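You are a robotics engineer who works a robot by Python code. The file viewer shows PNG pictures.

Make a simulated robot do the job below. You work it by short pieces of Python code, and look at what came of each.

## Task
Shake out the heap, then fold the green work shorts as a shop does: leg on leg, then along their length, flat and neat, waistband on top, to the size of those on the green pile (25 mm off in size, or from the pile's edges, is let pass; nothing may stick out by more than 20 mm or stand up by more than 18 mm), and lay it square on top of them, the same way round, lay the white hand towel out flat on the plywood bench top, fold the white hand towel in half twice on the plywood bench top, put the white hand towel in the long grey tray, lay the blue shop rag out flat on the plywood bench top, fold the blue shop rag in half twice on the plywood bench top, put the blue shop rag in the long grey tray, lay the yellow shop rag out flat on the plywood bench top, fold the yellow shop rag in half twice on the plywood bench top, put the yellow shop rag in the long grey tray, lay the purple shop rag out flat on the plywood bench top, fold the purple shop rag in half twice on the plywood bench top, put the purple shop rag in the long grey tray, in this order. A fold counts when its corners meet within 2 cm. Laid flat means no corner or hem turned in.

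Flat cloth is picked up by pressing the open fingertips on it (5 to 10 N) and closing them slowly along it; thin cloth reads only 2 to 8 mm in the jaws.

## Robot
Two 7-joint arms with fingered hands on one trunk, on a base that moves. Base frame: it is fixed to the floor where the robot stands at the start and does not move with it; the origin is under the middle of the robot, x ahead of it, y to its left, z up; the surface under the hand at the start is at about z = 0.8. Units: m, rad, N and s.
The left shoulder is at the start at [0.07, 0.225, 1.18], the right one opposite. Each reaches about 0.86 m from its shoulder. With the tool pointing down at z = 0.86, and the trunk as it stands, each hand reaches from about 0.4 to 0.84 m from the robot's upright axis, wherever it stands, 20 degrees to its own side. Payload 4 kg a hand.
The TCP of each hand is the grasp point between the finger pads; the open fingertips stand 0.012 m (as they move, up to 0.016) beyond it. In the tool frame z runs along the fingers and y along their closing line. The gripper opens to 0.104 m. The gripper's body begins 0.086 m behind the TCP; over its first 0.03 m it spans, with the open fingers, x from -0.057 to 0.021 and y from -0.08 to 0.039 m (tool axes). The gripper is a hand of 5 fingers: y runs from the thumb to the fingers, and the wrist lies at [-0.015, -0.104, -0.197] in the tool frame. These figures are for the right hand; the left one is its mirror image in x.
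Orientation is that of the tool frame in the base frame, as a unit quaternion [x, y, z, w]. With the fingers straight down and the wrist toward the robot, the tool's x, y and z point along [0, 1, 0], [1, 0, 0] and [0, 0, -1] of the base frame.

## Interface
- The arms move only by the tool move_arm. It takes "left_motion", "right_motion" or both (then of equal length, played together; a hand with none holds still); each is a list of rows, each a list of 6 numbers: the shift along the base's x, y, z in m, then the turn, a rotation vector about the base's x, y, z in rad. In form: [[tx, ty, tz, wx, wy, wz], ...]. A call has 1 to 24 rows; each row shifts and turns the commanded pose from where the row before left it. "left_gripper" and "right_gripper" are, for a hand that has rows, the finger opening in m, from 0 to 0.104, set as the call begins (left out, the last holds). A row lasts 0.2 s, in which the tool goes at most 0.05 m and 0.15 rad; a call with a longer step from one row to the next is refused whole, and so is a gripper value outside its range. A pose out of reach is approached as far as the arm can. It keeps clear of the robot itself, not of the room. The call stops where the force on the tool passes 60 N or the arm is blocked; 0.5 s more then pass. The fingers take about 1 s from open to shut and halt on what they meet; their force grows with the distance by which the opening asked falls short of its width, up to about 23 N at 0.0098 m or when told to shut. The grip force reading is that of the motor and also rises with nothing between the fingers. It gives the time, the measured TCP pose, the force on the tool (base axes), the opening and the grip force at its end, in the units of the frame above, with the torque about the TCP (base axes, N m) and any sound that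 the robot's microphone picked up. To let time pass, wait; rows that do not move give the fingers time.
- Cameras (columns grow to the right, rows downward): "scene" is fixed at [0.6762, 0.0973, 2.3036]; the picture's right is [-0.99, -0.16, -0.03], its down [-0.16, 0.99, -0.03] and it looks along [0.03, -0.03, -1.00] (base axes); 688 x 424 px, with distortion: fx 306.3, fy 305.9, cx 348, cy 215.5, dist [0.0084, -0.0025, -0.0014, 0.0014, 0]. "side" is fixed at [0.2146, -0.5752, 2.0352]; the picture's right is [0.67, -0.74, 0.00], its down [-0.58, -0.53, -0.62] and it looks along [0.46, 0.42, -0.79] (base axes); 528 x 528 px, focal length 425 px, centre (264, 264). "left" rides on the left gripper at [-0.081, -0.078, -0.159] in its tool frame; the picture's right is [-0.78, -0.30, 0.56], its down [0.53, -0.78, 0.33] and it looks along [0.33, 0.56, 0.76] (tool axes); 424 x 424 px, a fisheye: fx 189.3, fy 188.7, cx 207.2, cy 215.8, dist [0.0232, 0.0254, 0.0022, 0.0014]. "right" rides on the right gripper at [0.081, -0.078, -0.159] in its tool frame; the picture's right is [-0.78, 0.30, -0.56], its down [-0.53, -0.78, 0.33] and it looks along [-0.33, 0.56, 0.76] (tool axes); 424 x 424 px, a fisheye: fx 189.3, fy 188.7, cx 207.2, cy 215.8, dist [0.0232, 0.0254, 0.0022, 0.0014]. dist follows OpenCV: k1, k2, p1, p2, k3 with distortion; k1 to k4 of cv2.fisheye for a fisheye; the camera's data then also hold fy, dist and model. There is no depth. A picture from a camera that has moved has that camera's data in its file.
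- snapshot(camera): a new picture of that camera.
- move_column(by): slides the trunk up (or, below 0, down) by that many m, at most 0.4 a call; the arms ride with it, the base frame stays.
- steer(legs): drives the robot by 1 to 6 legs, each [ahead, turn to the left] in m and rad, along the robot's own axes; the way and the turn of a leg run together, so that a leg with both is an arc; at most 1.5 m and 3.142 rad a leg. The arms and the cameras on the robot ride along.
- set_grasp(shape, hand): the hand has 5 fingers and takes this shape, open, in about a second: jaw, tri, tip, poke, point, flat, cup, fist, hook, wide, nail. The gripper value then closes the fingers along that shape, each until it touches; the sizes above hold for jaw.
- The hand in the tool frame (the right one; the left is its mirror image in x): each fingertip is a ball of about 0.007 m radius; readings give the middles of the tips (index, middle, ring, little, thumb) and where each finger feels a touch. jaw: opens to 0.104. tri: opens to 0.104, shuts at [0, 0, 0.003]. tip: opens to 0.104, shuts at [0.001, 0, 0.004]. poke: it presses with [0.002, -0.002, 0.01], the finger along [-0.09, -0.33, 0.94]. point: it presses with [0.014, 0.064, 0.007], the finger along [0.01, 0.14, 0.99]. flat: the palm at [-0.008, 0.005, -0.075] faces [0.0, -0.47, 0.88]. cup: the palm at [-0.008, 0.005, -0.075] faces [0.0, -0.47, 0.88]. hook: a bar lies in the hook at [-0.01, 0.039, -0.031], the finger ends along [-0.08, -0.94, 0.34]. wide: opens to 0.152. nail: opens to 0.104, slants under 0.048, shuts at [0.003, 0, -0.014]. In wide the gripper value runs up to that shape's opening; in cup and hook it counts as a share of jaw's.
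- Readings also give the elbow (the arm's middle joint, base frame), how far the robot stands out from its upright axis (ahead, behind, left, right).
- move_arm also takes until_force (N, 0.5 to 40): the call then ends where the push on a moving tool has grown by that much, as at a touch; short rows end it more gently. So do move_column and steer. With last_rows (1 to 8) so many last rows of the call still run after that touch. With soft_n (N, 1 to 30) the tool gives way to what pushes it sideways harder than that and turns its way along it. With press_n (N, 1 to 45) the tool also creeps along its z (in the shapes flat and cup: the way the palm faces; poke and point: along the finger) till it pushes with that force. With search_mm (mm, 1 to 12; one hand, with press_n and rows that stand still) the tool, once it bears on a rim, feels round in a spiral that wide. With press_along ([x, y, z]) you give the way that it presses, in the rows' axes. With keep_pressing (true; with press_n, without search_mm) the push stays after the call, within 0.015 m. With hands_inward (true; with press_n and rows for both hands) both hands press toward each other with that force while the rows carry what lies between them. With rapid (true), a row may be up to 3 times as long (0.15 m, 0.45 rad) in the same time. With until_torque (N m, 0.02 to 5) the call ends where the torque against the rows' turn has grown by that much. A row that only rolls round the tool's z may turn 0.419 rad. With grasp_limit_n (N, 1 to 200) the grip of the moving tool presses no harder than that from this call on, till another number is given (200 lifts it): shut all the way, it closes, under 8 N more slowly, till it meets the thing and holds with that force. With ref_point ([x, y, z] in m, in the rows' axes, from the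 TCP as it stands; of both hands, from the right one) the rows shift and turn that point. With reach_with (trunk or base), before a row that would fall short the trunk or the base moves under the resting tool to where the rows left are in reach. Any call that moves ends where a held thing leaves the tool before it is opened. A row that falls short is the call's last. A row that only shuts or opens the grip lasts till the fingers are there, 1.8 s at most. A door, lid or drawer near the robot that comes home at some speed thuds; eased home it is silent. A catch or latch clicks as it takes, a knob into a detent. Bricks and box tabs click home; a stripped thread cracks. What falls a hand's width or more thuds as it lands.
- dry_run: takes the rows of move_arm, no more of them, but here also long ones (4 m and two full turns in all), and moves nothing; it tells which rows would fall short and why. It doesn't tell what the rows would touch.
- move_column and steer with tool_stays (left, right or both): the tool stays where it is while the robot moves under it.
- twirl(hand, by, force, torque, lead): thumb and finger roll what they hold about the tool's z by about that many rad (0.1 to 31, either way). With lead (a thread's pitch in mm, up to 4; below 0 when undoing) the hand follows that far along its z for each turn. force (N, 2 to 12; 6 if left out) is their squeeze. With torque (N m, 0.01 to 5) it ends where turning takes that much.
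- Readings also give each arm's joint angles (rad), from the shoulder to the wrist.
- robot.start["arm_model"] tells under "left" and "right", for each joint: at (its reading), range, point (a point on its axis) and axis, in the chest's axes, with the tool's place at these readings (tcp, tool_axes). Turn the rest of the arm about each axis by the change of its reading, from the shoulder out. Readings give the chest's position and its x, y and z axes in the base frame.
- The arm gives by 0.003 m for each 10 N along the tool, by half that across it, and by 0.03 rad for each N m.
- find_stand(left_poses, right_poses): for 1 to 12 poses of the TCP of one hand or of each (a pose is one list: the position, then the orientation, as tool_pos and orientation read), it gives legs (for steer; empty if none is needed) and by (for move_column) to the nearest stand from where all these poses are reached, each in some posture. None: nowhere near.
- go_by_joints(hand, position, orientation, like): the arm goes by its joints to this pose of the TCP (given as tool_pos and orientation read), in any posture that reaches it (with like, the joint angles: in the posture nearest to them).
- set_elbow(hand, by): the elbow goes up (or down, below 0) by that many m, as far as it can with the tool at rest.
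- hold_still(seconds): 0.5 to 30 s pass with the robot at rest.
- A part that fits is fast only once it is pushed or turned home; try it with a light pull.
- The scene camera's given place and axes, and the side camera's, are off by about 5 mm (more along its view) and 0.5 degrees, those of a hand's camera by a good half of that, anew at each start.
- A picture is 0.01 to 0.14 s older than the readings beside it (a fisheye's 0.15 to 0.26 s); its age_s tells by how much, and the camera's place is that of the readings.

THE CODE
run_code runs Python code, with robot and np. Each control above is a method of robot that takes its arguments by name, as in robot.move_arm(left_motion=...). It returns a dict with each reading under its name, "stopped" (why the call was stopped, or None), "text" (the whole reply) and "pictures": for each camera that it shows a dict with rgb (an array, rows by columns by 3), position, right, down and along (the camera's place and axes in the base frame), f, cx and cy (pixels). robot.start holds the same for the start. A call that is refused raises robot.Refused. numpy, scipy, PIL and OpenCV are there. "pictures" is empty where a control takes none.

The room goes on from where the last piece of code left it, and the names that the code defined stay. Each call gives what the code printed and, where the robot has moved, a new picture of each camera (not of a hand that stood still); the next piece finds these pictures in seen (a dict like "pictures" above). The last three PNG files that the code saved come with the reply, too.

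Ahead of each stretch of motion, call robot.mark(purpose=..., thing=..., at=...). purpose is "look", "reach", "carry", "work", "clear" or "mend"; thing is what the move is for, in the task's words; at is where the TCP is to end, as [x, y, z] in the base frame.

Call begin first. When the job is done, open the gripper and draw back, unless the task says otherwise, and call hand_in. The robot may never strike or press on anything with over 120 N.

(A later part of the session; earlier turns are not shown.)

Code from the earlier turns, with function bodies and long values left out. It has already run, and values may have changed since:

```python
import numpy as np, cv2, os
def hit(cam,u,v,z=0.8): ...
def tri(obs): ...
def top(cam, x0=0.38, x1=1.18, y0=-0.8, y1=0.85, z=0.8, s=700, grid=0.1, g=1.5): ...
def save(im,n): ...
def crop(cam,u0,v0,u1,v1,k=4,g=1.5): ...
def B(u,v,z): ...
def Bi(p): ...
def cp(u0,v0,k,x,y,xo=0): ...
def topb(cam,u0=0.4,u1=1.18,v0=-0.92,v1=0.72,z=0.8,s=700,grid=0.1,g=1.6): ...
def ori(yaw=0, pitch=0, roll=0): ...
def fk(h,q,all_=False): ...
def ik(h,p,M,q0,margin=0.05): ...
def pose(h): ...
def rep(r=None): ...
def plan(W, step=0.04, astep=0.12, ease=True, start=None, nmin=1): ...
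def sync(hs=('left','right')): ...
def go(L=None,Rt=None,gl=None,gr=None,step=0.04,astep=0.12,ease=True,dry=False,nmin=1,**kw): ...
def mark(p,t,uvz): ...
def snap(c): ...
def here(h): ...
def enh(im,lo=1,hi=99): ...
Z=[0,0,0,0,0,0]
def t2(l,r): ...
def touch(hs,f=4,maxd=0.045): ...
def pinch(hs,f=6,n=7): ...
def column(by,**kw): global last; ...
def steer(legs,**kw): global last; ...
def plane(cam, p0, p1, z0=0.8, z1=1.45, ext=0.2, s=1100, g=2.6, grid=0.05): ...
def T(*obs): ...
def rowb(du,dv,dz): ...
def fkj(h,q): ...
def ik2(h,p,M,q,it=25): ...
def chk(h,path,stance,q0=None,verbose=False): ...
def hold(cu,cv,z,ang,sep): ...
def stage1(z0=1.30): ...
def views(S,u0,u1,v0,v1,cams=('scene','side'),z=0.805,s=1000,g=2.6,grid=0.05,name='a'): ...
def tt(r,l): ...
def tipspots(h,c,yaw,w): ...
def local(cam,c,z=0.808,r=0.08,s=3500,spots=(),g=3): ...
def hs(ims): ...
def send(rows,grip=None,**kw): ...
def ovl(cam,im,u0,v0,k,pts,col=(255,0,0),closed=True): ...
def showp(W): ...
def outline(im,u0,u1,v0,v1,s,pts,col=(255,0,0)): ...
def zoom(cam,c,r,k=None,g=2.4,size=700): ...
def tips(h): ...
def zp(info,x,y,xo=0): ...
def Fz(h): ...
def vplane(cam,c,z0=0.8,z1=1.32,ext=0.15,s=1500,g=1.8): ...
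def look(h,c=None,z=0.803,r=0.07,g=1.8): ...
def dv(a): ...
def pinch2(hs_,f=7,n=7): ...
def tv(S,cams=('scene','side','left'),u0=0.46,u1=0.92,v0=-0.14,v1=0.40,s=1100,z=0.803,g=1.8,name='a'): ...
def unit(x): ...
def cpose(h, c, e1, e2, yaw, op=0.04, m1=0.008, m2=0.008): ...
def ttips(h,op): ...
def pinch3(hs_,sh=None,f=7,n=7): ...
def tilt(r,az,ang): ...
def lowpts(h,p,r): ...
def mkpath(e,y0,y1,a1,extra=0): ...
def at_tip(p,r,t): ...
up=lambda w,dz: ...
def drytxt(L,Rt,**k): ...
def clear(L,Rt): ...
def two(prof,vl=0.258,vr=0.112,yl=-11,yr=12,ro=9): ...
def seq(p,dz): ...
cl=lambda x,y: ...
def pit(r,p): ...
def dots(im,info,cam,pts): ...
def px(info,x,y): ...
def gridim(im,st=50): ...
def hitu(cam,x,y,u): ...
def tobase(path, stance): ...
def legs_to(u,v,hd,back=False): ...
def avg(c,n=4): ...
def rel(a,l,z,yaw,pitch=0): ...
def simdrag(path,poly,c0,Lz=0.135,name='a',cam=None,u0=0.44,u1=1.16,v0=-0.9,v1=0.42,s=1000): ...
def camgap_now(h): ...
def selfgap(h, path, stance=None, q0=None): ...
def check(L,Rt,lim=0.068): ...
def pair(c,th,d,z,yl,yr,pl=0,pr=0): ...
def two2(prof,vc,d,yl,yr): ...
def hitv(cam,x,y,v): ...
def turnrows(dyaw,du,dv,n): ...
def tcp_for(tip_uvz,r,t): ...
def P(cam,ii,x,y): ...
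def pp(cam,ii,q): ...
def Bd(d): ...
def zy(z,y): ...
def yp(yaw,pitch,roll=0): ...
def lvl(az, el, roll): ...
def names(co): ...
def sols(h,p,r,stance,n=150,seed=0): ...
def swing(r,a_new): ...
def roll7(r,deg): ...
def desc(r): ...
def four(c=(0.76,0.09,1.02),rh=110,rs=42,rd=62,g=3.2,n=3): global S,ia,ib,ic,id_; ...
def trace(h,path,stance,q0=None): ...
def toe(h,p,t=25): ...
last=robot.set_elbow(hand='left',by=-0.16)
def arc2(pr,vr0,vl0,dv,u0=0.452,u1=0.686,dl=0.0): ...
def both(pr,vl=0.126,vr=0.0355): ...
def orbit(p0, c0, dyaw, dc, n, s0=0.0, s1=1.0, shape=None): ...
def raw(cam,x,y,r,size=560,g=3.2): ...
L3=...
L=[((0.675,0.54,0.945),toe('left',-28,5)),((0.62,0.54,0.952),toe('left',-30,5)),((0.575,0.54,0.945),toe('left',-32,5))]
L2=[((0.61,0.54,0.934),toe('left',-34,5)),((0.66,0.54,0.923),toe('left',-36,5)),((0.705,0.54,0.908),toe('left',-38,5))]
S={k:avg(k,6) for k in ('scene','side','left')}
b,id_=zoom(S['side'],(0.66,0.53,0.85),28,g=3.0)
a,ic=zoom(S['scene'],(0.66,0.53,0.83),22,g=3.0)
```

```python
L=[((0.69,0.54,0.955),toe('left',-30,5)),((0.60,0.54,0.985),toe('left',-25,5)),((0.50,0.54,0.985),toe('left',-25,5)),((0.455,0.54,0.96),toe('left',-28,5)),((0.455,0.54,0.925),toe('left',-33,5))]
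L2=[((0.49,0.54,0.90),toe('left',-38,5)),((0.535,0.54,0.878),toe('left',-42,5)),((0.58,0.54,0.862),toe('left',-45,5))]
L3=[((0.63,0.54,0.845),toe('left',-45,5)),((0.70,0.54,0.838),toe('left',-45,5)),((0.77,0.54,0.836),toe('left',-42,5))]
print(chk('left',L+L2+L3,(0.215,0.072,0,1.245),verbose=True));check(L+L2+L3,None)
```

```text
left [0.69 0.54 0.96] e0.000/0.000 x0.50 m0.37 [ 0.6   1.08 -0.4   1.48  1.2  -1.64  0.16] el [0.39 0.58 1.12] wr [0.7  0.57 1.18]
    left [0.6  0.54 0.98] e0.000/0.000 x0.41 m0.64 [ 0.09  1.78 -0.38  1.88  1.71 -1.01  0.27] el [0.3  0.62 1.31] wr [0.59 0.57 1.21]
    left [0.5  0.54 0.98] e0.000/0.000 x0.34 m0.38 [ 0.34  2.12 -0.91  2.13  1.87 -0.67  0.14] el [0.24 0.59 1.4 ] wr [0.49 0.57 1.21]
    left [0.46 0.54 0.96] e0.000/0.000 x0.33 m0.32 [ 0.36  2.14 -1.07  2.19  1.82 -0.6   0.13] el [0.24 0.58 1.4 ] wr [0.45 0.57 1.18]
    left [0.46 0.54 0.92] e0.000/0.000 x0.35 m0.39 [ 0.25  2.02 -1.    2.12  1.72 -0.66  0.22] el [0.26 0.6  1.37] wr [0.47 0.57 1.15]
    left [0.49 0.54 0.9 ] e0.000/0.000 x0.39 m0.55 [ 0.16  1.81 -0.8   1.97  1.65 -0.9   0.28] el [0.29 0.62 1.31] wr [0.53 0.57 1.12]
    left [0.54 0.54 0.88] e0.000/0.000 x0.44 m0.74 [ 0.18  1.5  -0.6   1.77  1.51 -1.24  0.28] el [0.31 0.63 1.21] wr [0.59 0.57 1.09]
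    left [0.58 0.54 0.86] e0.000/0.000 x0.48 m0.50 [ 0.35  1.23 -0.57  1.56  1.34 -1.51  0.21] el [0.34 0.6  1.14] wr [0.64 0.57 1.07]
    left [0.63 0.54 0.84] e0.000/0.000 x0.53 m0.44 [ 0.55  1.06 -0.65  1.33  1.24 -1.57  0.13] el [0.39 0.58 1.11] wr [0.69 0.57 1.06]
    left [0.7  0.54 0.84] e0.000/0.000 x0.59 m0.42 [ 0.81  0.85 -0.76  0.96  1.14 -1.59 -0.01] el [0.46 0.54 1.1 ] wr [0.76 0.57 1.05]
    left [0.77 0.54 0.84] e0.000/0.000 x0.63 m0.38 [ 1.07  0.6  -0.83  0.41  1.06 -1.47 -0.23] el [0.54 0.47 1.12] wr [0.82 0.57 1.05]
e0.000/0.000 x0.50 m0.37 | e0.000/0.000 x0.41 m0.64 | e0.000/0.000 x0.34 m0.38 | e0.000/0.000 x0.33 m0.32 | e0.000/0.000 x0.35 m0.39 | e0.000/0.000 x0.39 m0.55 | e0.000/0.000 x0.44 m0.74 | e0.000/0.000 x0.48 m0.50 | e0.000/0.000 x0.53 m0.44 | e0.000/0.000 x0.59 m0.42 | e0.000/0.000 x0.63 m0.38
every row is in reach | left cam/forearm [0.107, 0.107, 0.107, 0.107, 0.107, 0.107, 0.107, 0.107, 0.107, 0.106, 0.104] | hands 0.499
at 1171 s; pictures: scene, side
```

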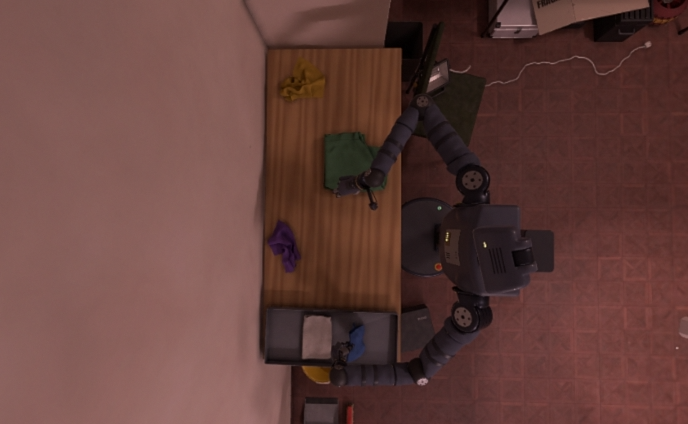

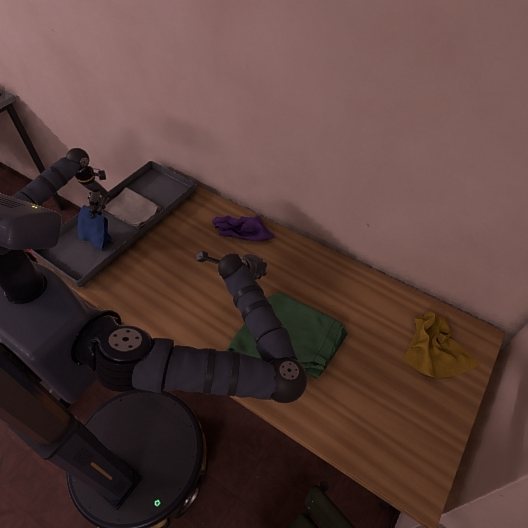

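```python
mark('mend','blue shop rag',L2[-1][0])
go(L+L2[:1],None,step=0.032,astep=0.1)
go(L2[1:2],None,step=0.015,astep=0.08,until_force=4);rep()
S={k:avg(k,6) for k in ('scene','side','left')}
a,ia=zoom(S['left'],(0.50,0.53,0.85),80,g=3.0);b,id_=zoom(S['side'],(0.50,0.53,0.85),32,g=3.0);save(hs([a,b]),'a')
a,ic=zoom(S['scene'],(0.50,0.53,0.83),30,g=3.0);save(a,'b')
```

```text
t 1177.0 stopped None base [0.2022, 0.1014, 0.145] chest z 1.2438
  left uvz [0.5354 0.54   0.8785] yaw 0 z [-0.66 -0.09 -0.74] F [-0.2, 0.9, -0.5] w 0.0001 g 7.8 q [ 0.19  1.54 -0.64  1.78  1.53 -1.2   0.28] el [0.31 0.63 1.23]
  right uvz [ 0.7202 -0.1411  1.0004] yaw 10 z [ 0. -0. -1.] F [-0.2, 0.1, 0.5] w 0.054 g 0.1 q [ 1.19  1.07 -1.29  2.16  0.87 -1.22  0.96] el [ 0.45 -0.44  1.18]
at 1177 s; pictures: scene, left, side, a.png, b.png
```

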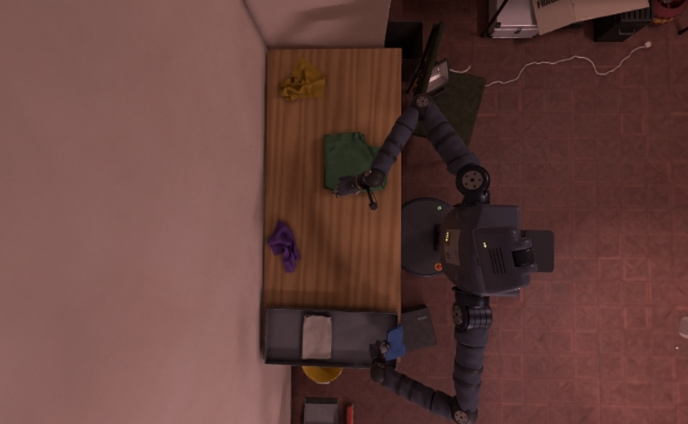

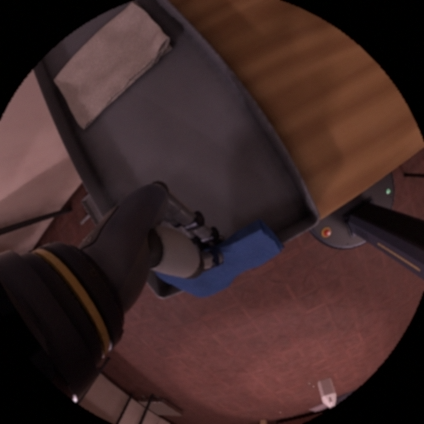

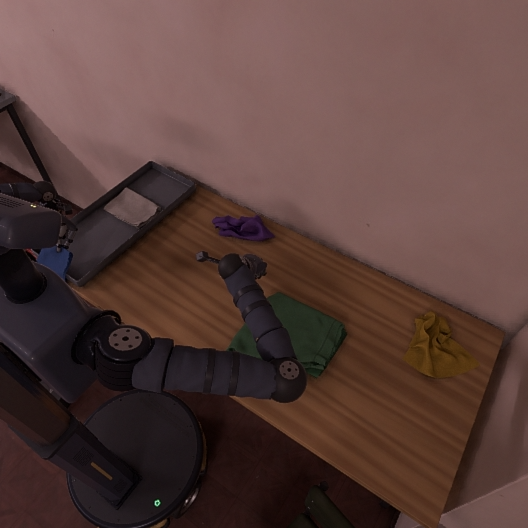

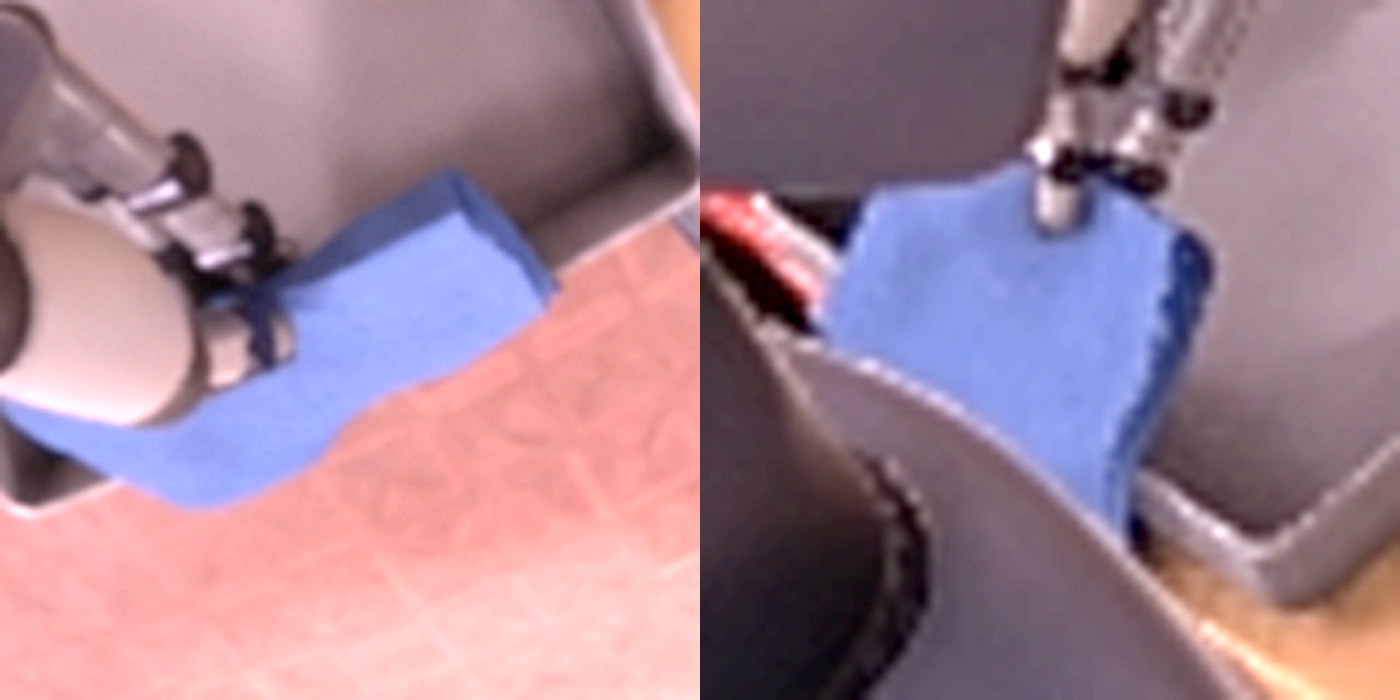

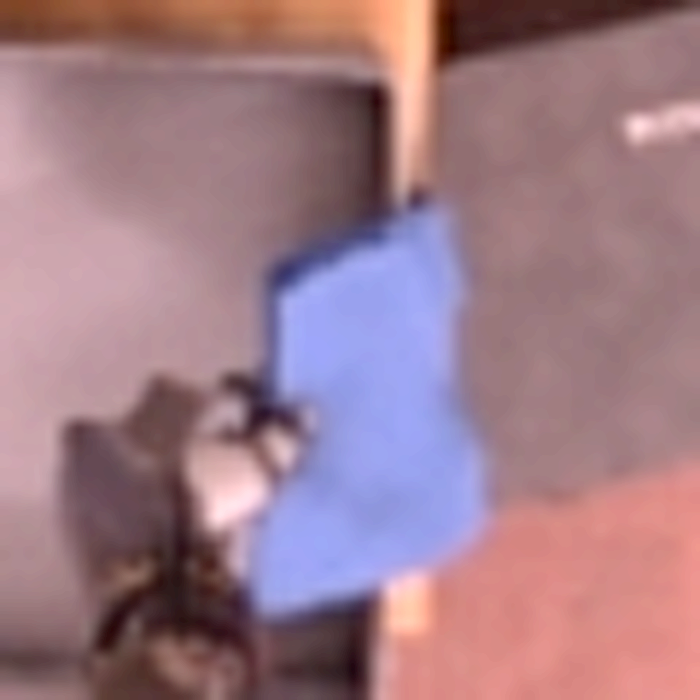

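```python
L=[((0.575,0.54,0.858),toe('left',-45,5)),((0.615,0.54,0.843),toe('left',-45,5)),((0.665,0.54,0.837),toe('left',-45,5))]
mark('carry','blue shop rag',(0.77,0.54,0.834))
go(L,None,step=0.016,astep=0.08);rep()
S={k:avg(k,6) for k in ('scene','side','left')}
a,ia=zoom(S['left'],(0.61,0.53,0.82),85,g=3.0);b,id_=zoom(S['side'],(0.61,0.53,0.82),30,g=3.0);save(hs([a,b]),'a')
a,ic=zoom(S['scene'],(0.61,0.53,0.82),28,g=3.0);save(a,'b')
```

```text
t 1179.5 stopped None base [0.2022, 0.1014, 0.145] chest z 1.244
  left uvz [0.6633 0.5388 0.8373] yaw 0 z [-0.7  -0.09 -0.7 ] F [0.4, 0.5, 0.1] w 0.0001 g 7.9 q [ 0.64  0.96 -0.66  1.18  1.18 -1.59  0.07] el [0.42 0.56 1.09]
  right uvz [ 0.7201 -0.1412  1.0004] yaw 10 z [ 0. -0. -1.] F [0.0, 0.3, 0.4] w 0.054 g 0.1 q [ 1.19  1.07 -1.29  2.16  0.87 -1.22  0.96] el [ 0.45 -0.44  1.18]
at 1180 s; pictures: scene, left, side, a.png, b.png
```

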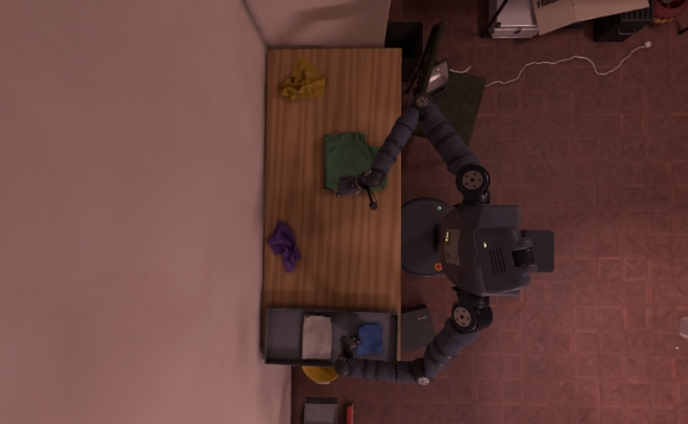

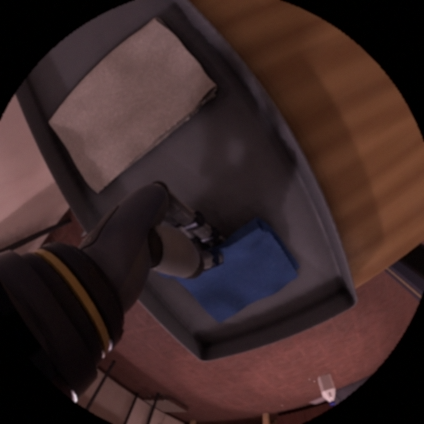

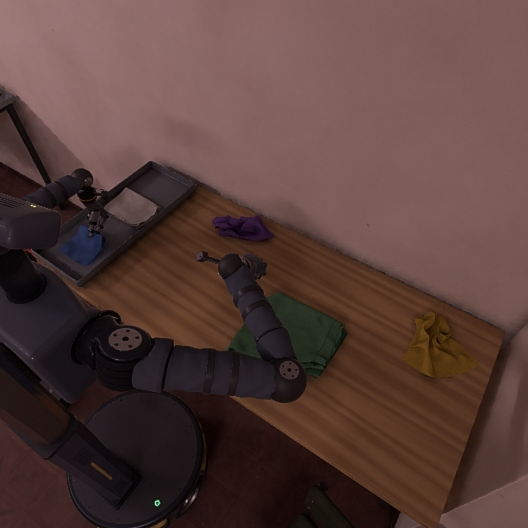

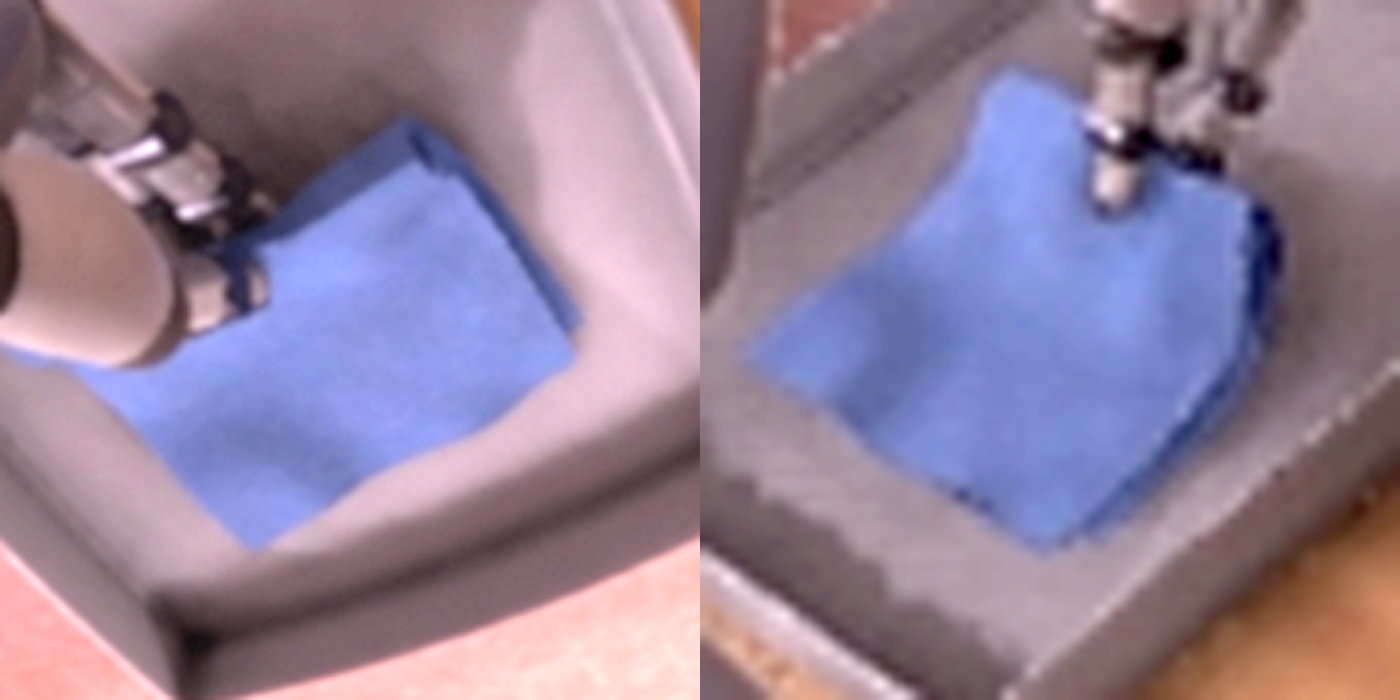

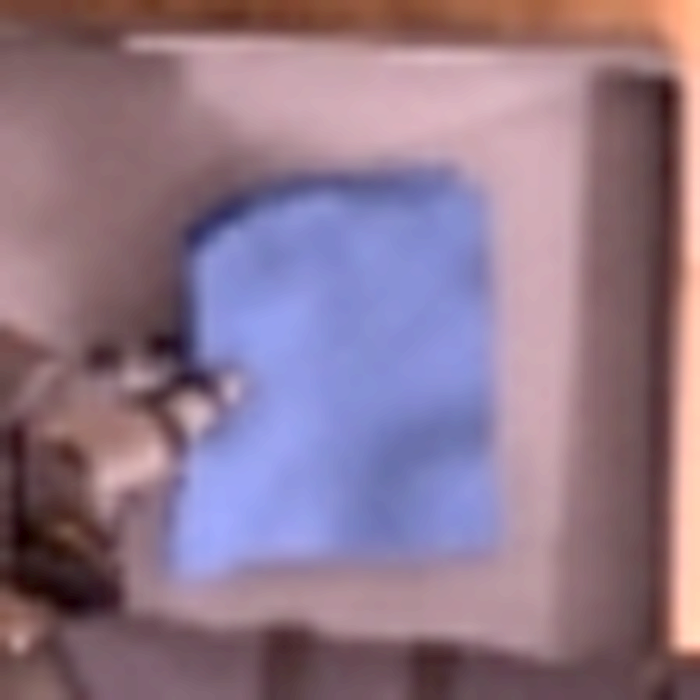

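```python
Lc=S['left']
print([Bi(hit(Lc,*px(ia,*p),z)).round(3) for p,z in [((583,322),0.807),((577,358),0.813),((255,553),0.81)]])
L=[((0.72,0.54,0.836),toe('left',-45,5)),((0.768,0.54,0.834),toe('left',-43,5))]
Lx=[((0.785,0.54,0.84),toe('left',-40,5)),((0.805,0.54,0.862),toe('left',-33,5)),((0.80,0.52,0.93),toe('left',-15,5))]
print(chk('left',L+Lx,(0.215,0.072,0,1.245)))
if check(L+Lx,None):
    go(L,None,step=0.02,astep=0.08);rep();print(tips('left').round(3))
    mark('clear','blue shop rag',Lx[-1][0])
    send({'left':[Z]*3},{'left':0.026})
    go(Lx,None,step=0.018,astep=0.08);rep()
S={k:avg(k,6) for k in ('scene','side','left')}
a,ia=zoom(S['left'],(0.72,0.53,0.81),75,g=3.0);b,id_=zoom(S['side'],(0.72,0.53,0.81),30,g=3.0);save(hs([a,b]),'a')
a,ic=zoom(S['scene'],(0.72,0.53,0.81),28,g=3.0);save(a,'b')
```

```text
[array([0.573, 0.467, 0.807]), array([0.566, 0.474, 0.813]), array([0.541, 0.607, 0.81 ])]
e0.000/0.000 x0.60 m0.43 | e0.000/0.000 x0.64 m0.32 | e0.000/0.000 x0.64 m0.25 | e0.000/0.000 x0.63 m0.52 | e0.000/0.000 x0.54 m0.71
every row is in reach | left cam/forearm [0.106, 0.104, 0.103, 0.105, 0.107] | hands 0.500
t 1181.4 stopped None base [0.2022, 0.1014, 0.145] chest z 1.244
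  left uvz [0.7677 0.5403 0.8338] yaw -0 z [-0.68 -0.09 -0.73] F [0.3, -0.1, -0.1] w 0.0001 g 8.1 q [ 1.05  0.61 -0.75  0.43  0.99 -1.5  -0.24] el [0.54 0.47 1.12]
  right uvz [ 0.7202 -0.1413  1.0003] yaw 10 z [ 0. -0. -1.] F [-0.6, 0.4, -0.9] w 0.054 g 0.1 q [ 1.19  1.07 -1.29  2.16  0.87 -1.22  0.96] el [ 0.45 -0.44  1.18]
[[0.766 0.531 0.83 ]
 [0.767 0.549 0.827]
 [0.808 0.57  0.883]
 [0.81  0.584 0.886]
 [0.757 0.54  0.84 ]]
t 1185.0 stopped None base [0.2022, 0.1014, 0.145] chest z 1.242
  left uvz [0.7992 0.5202 0.9302] yaw 0 z [-0.25 -0.08 -0.96] F [-0.6, 0.5, 0.2] w 0.0276 g 0.1 q [ 0.76  0.96 -0.57  1.3   1.11 -1.32  0.12] el [0.44 0.56 1.11]
  right uvz [ 0.7204 -0.1413  1.0003] yaw 10 z [ 0. -0. -1.] F [-0.1, -0.7, 0.4] w 0.054 g 0.0 q [ 1.2   1.07 -1.29  2.16  0.88 -1.22  0.96] el [ 0.45 -0.44  1.19]
at 1185 s; pictures: scene, left, side, a.png, b.png
```

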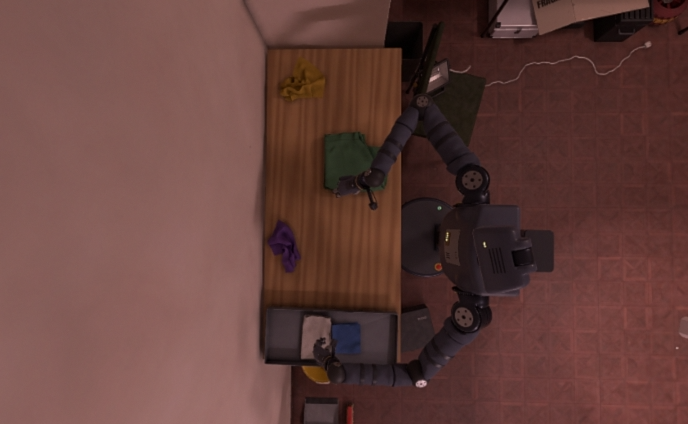

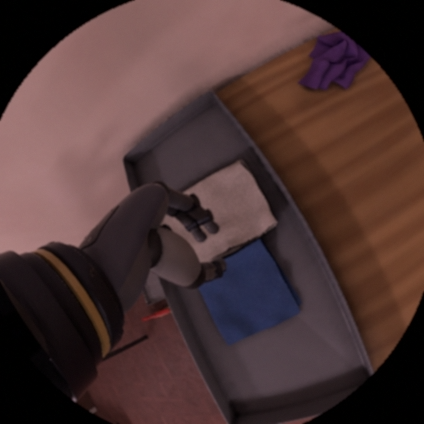

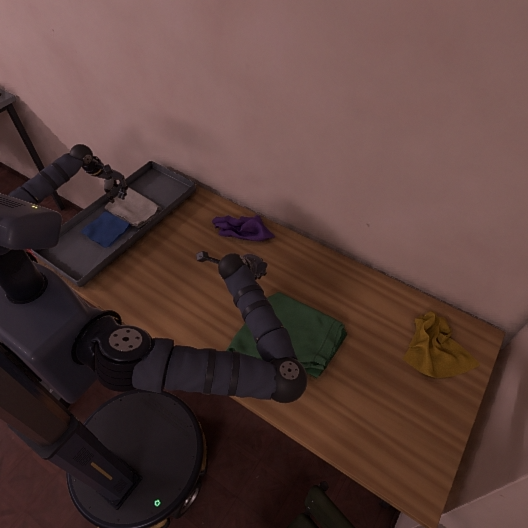

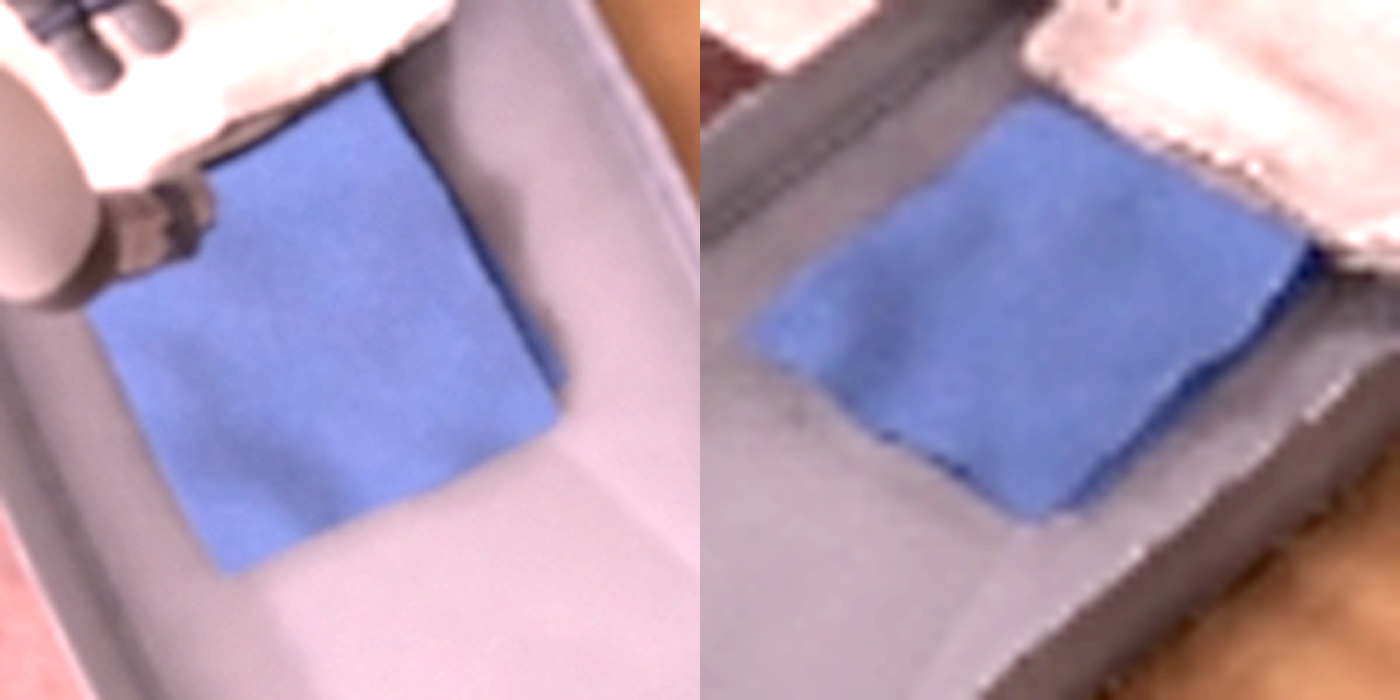

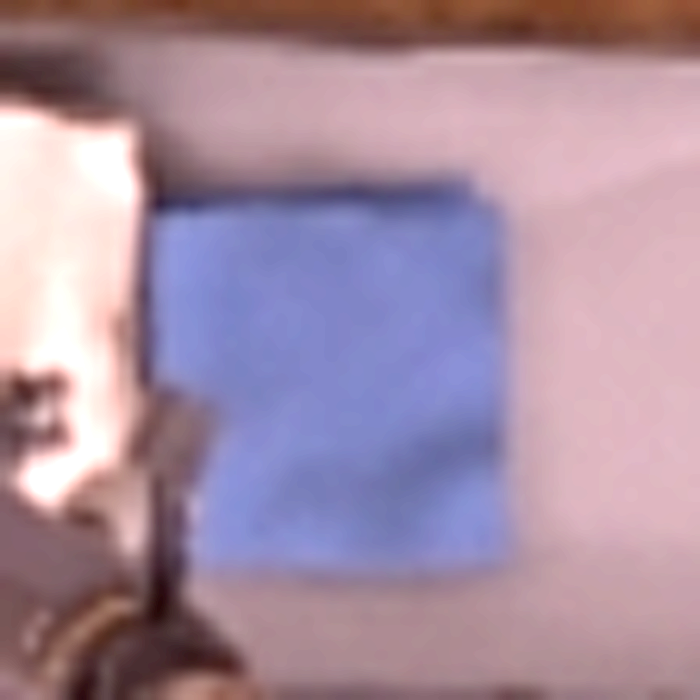

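```python
S={k:avg(k,10) for k in ('scene','side','left')}
a,ia=zoom(S['left'],(0.668,0.47,0.81),20,g=3.0);b,id_=zoom(S['side'],(0.668,0.47,0.81),10,g=3.0);save(hs([a,b]),'a')
a,ia2=zoom(S['left'],(0.83,0.50,0.815),65,g=1.6);b,id2=zoom(S['side'],(0.86,0.53,0.81),32,g=1.6);save(hs([a,b]),'b')
```

```text
at 1185 s; pictures: a.png, b.png
```

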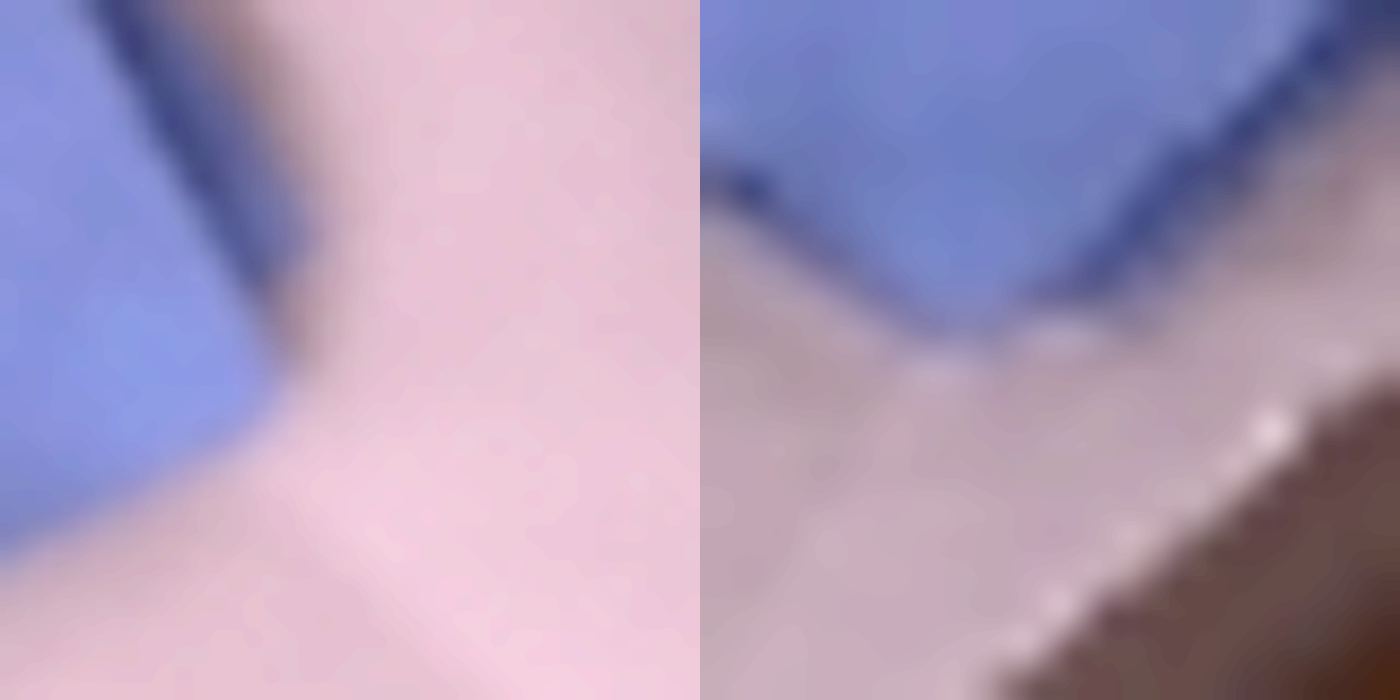

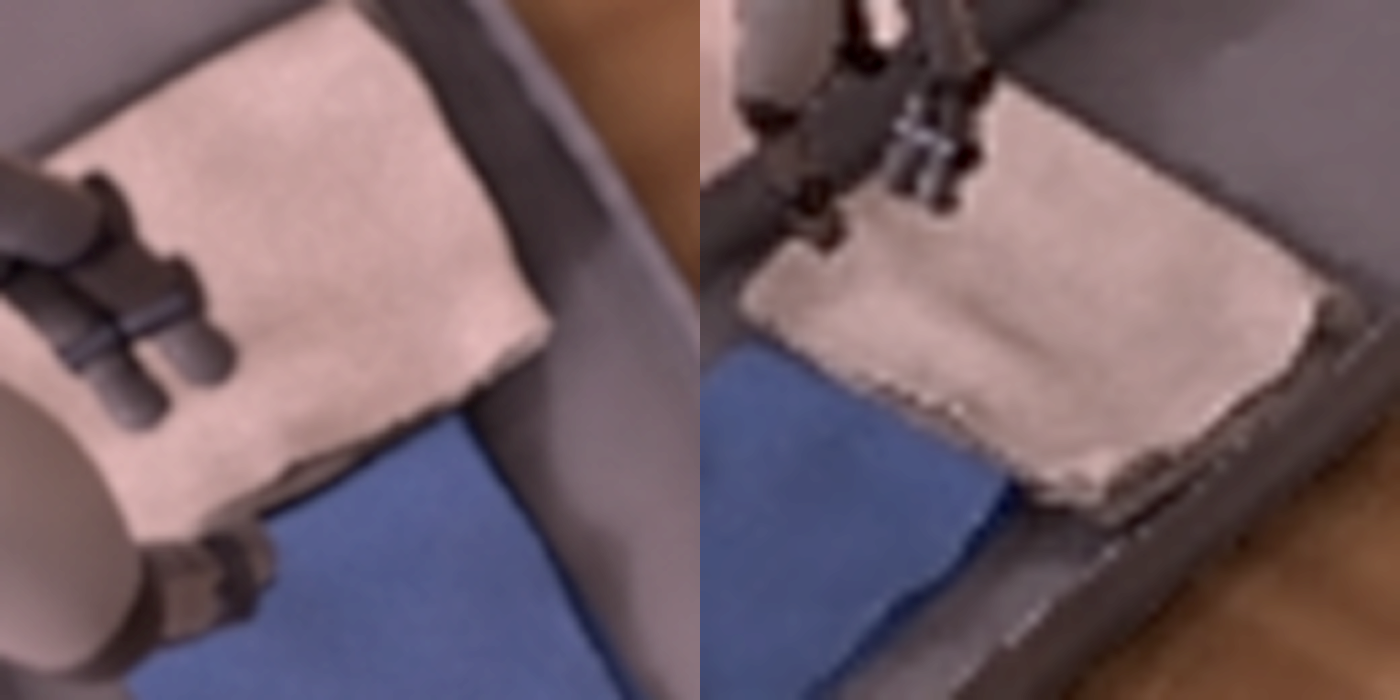

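```python
Lc,Sc,Dc=S['left'],S['scene'],S['side']
for zt in (0.809,0.812,0.815):
    a=Bi(hit(Lc,*px(ia,297,397),zt));b=Bi(hit(Lc,*px(ia,326,245),0.805));c=Bi(hit(Dc,*px(id_,255,362),zt));d=Bi(hit(Dc,*px(id_,445,335),0.805))
    print(zt,(a-b).round(4),(c-d).round(4),np.linalg.norm(a-b).round(4),a.round(3))
a,iy=zoom(S['scene'],(0.95,-0.73,0.81),32,g=2.6);b,iy2=zoom(S['side'],(0.95,-0.73,0.81),48,g=2.6);save(hs([a,b]),'a')
save(np.hstack([topb(S[k],0.78,1.14,-0.91,-0.55,z=0.803,s=1900,g=2.4,grid=0.05) for k in ('scene','side')]),'b')
```

```text
0.809 [-0.0105  0.0078  0.004 ] [-0.0159  0.0108  0.004 ] 0.0137 [0.667 0.476 0.809]
0.812 [-0.0095  0.0076  0.007 ] [-0.0172  0.0081  0.007 ] 0.014 [0.668 0.476 0.812]
0.815 [-0.0085  0.0073  0.01  ] [-0.0185  0.0055  0.01  ] 0.015 [0.669 0.476 0.815]
at 1185 s; pictures: a.png, b.png
```

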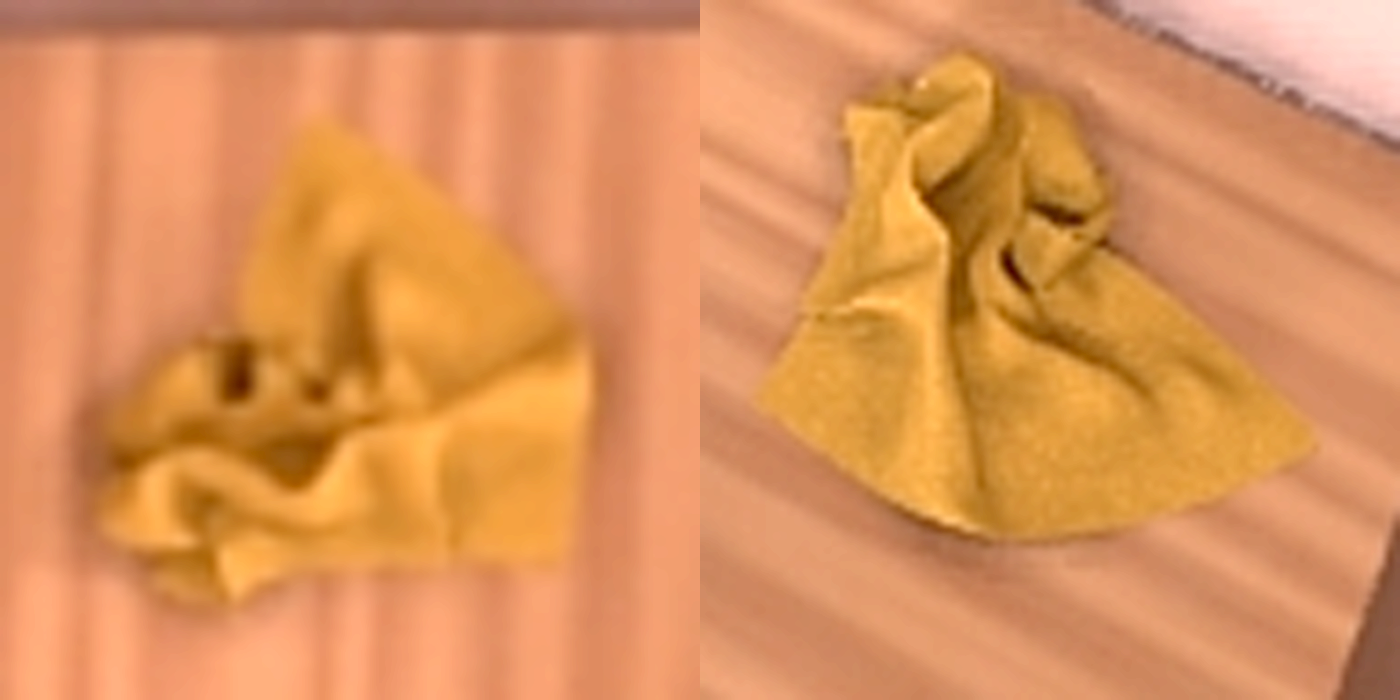

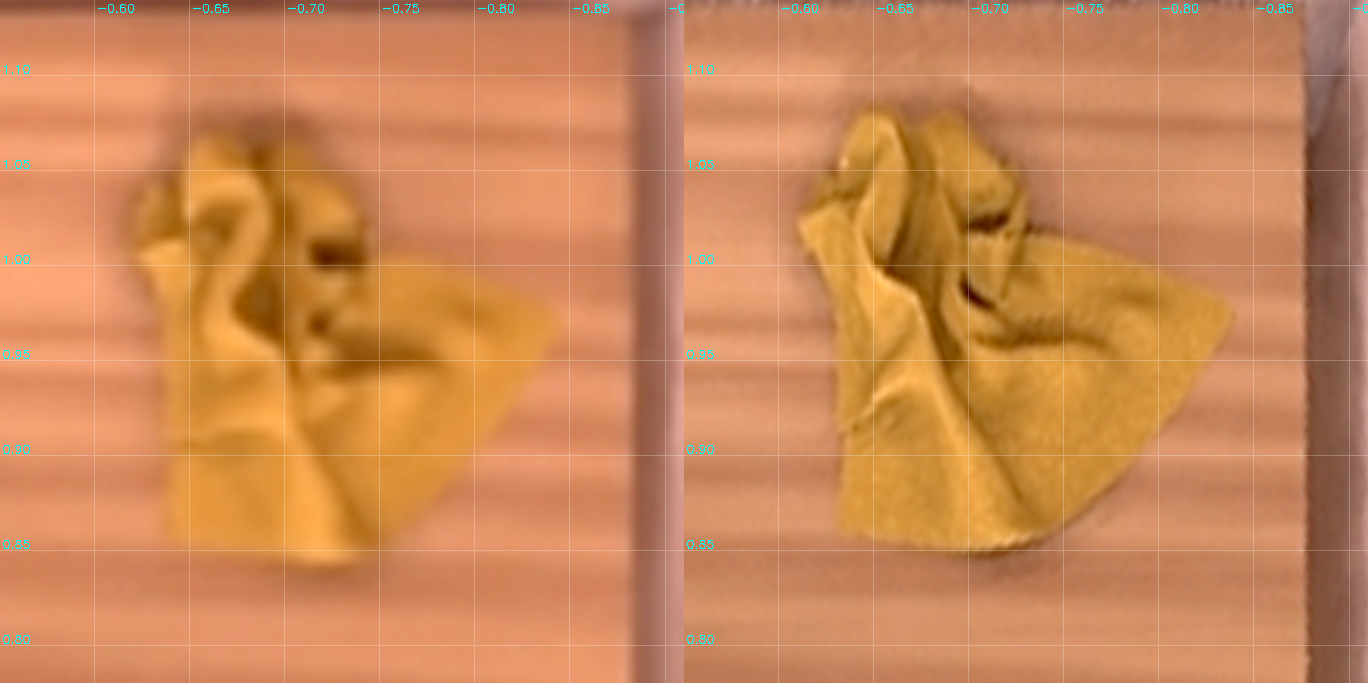

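```python
save(topb(S['scene'],0.42,1.16,-0.90,0.45,z=0.803,s=1000,g=2.2,grid=0.05),'a')
save(topb(S['side'],0.42,1.16,-0.90,0.45,z=0.803,s=1000,g=2.2,grid=0.05),'b')
```

```text
at 1185 s; pictures: a.png, b.png
```

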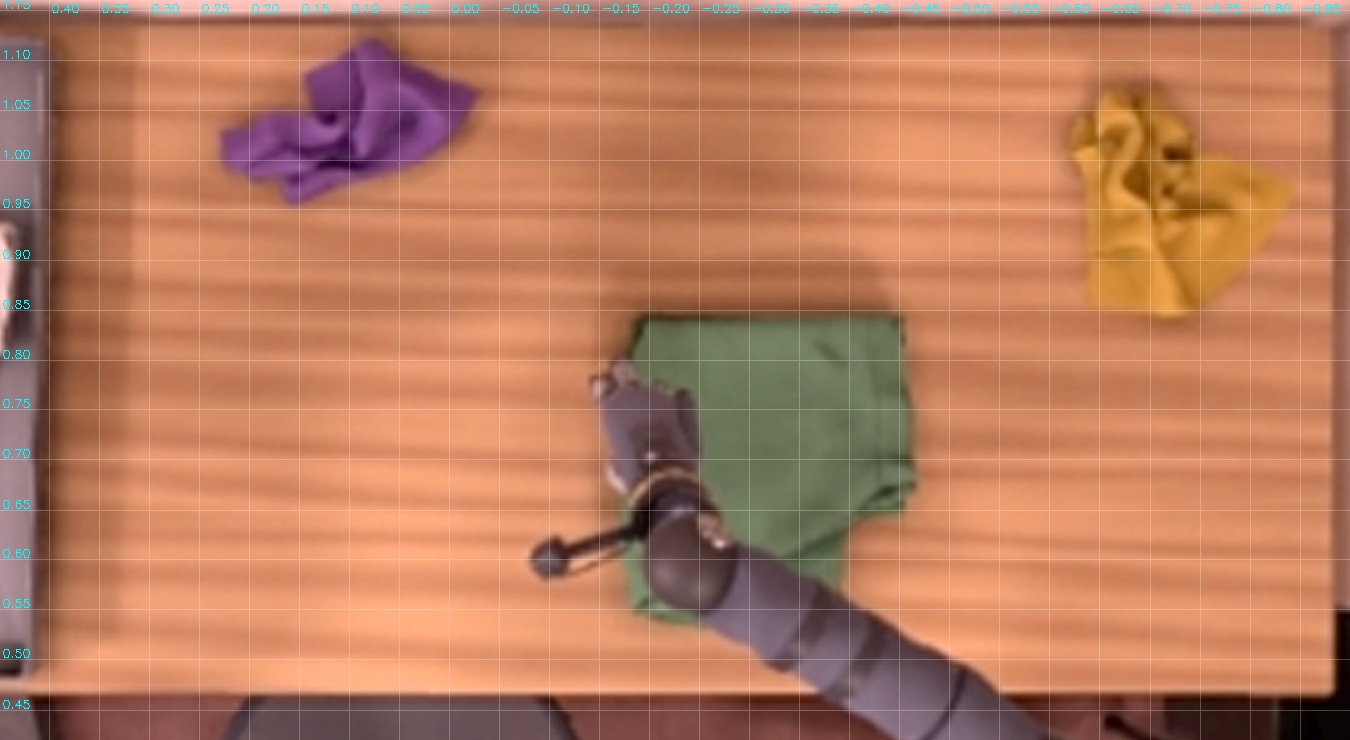

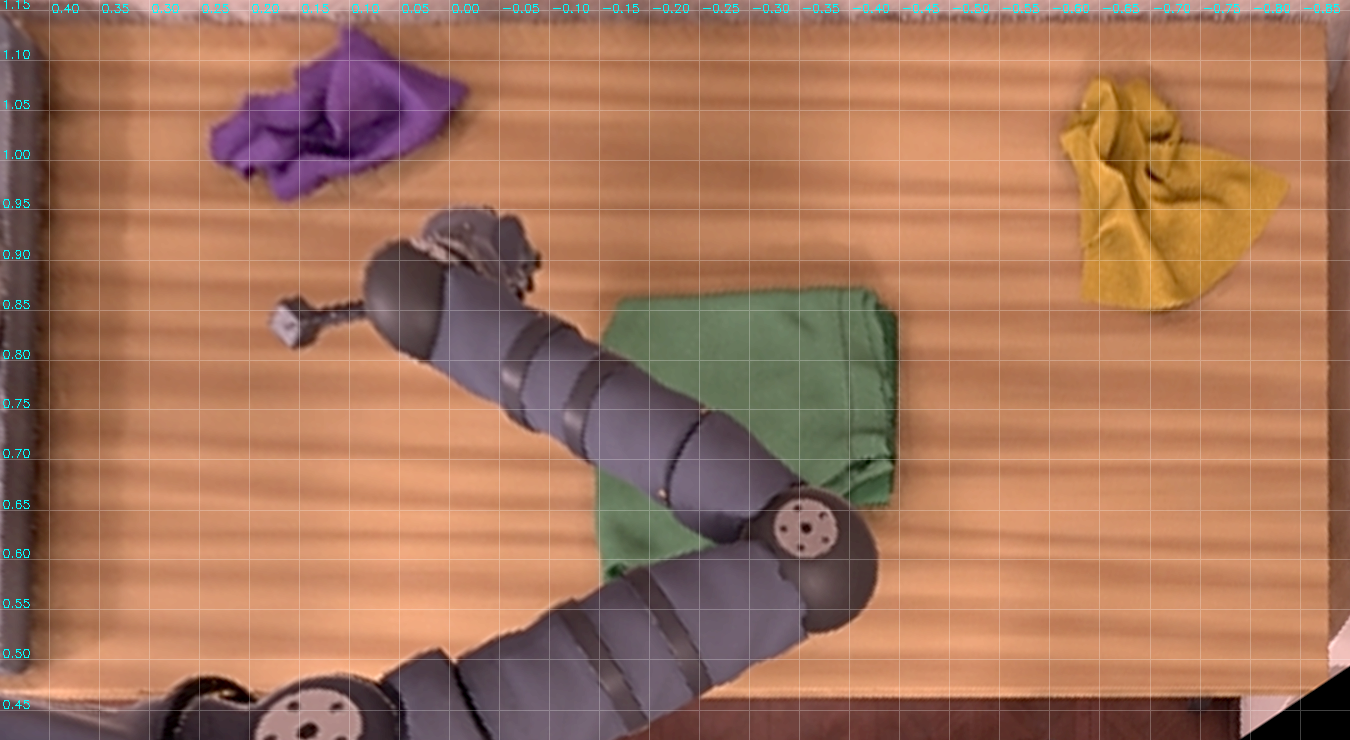

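```python
a,ic=zoom(S['scene'],(0.2,-0.75,0.6),70,g=3.5);b,id_=zoom(S['side'],(0.25,-0.65,0.8),90,g=3.5);save(hs([a,b]),'a')
print({k:v for k,v in last.items() if 'stands' in k or 'out' in k})
path=[((0.80,-0.50,0.95),ori(-5)),((0.908,-0.655,0.86),ori(-5)),((0.908,-0.655,0.813),ori(-5)),((0.94,-0.55,0.813),ori(5)),((0.94,-0.35,0.813),ori(10)),((0.94,-0.14,0.813),ori(10)),((0.85,-0.03,0.813),ori(10)),((0.70,0.12,0.813),ori(15))]
for st in [(0.225,-0.15,0,1.18),(0.225,-0.15,0,1.24),(0.225,-0.10,0,1.15),(0.225,-0.15,8,1.2)]:
    print(st,chk('right',path,st))
```

```text
{"left joints allow a turn about the tool's z of": [1.047, -2.094], 'stands out': [0.644, 0.27, 0.564, 0.575]}
(0.225, -0.15, 0, 1.18) e0.000/0.000 x0.42 m0.68 | e0.000/0.000 x0.60 m0.85 | e0.000/0.000 x0.61 m0.75 | e0.000/0.000 x0.60 m0.79 | e0.000/0.000 x0.57 m0.92 | e0.000/0.000 x0.61 m0.44 | e0.000/0.000 x0.58 m0.32 | e0.008/0.008 x0.56 m0.04
(0.225, -0.15, 0, 1.24) e0.000/0.000 x0.43 m0.72 | e0.000/0.000 x0.61 m0.71 | e0.000/0.000 x0.63 m0.52 | e0.000/0.000 x0.62 m0.58 | e0.000/0.000 x0.59 m0.85 | e0.000/0.000 x0.62 m0.35 | e0.000/0.000 x0.60 m0.27 | e0.023/0.023 x0.58 m0.04
(0.225, -0.1, 0, 1.15) e0.000/0.000 x0.44 m0.75 | e0.000/0.000 x0.62 m0.66 | e0.000/0.000 x0.62 m0.55 | e0.000/0.000 x0.61 m0.69 | e0.000/0.000 x0.57 m1.03 | e0.000/0.000 x0.58 m0.61 | e0.000/0.000 x0.54 m0.49 | e0.000/0.000 x0.53 m0.17
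(0.225, -0.15, 8, 1.2) e0.000/0.000 x0.40 m0.59 | e0.000/0.000 x0.58 m0.97 | e0.000/0.000 x0.59 m0.87 | e0.000/0.000 x0.59 m0.93 | e0.000/0.000 x0.55 m1.15 | e0.000/0.000 x0.58 m0.68 | e0.000/0.000 x0.55 m0.52 | e0.000/0.000 x0.56 m0.17
at 1185 s; pictures: a.png
```

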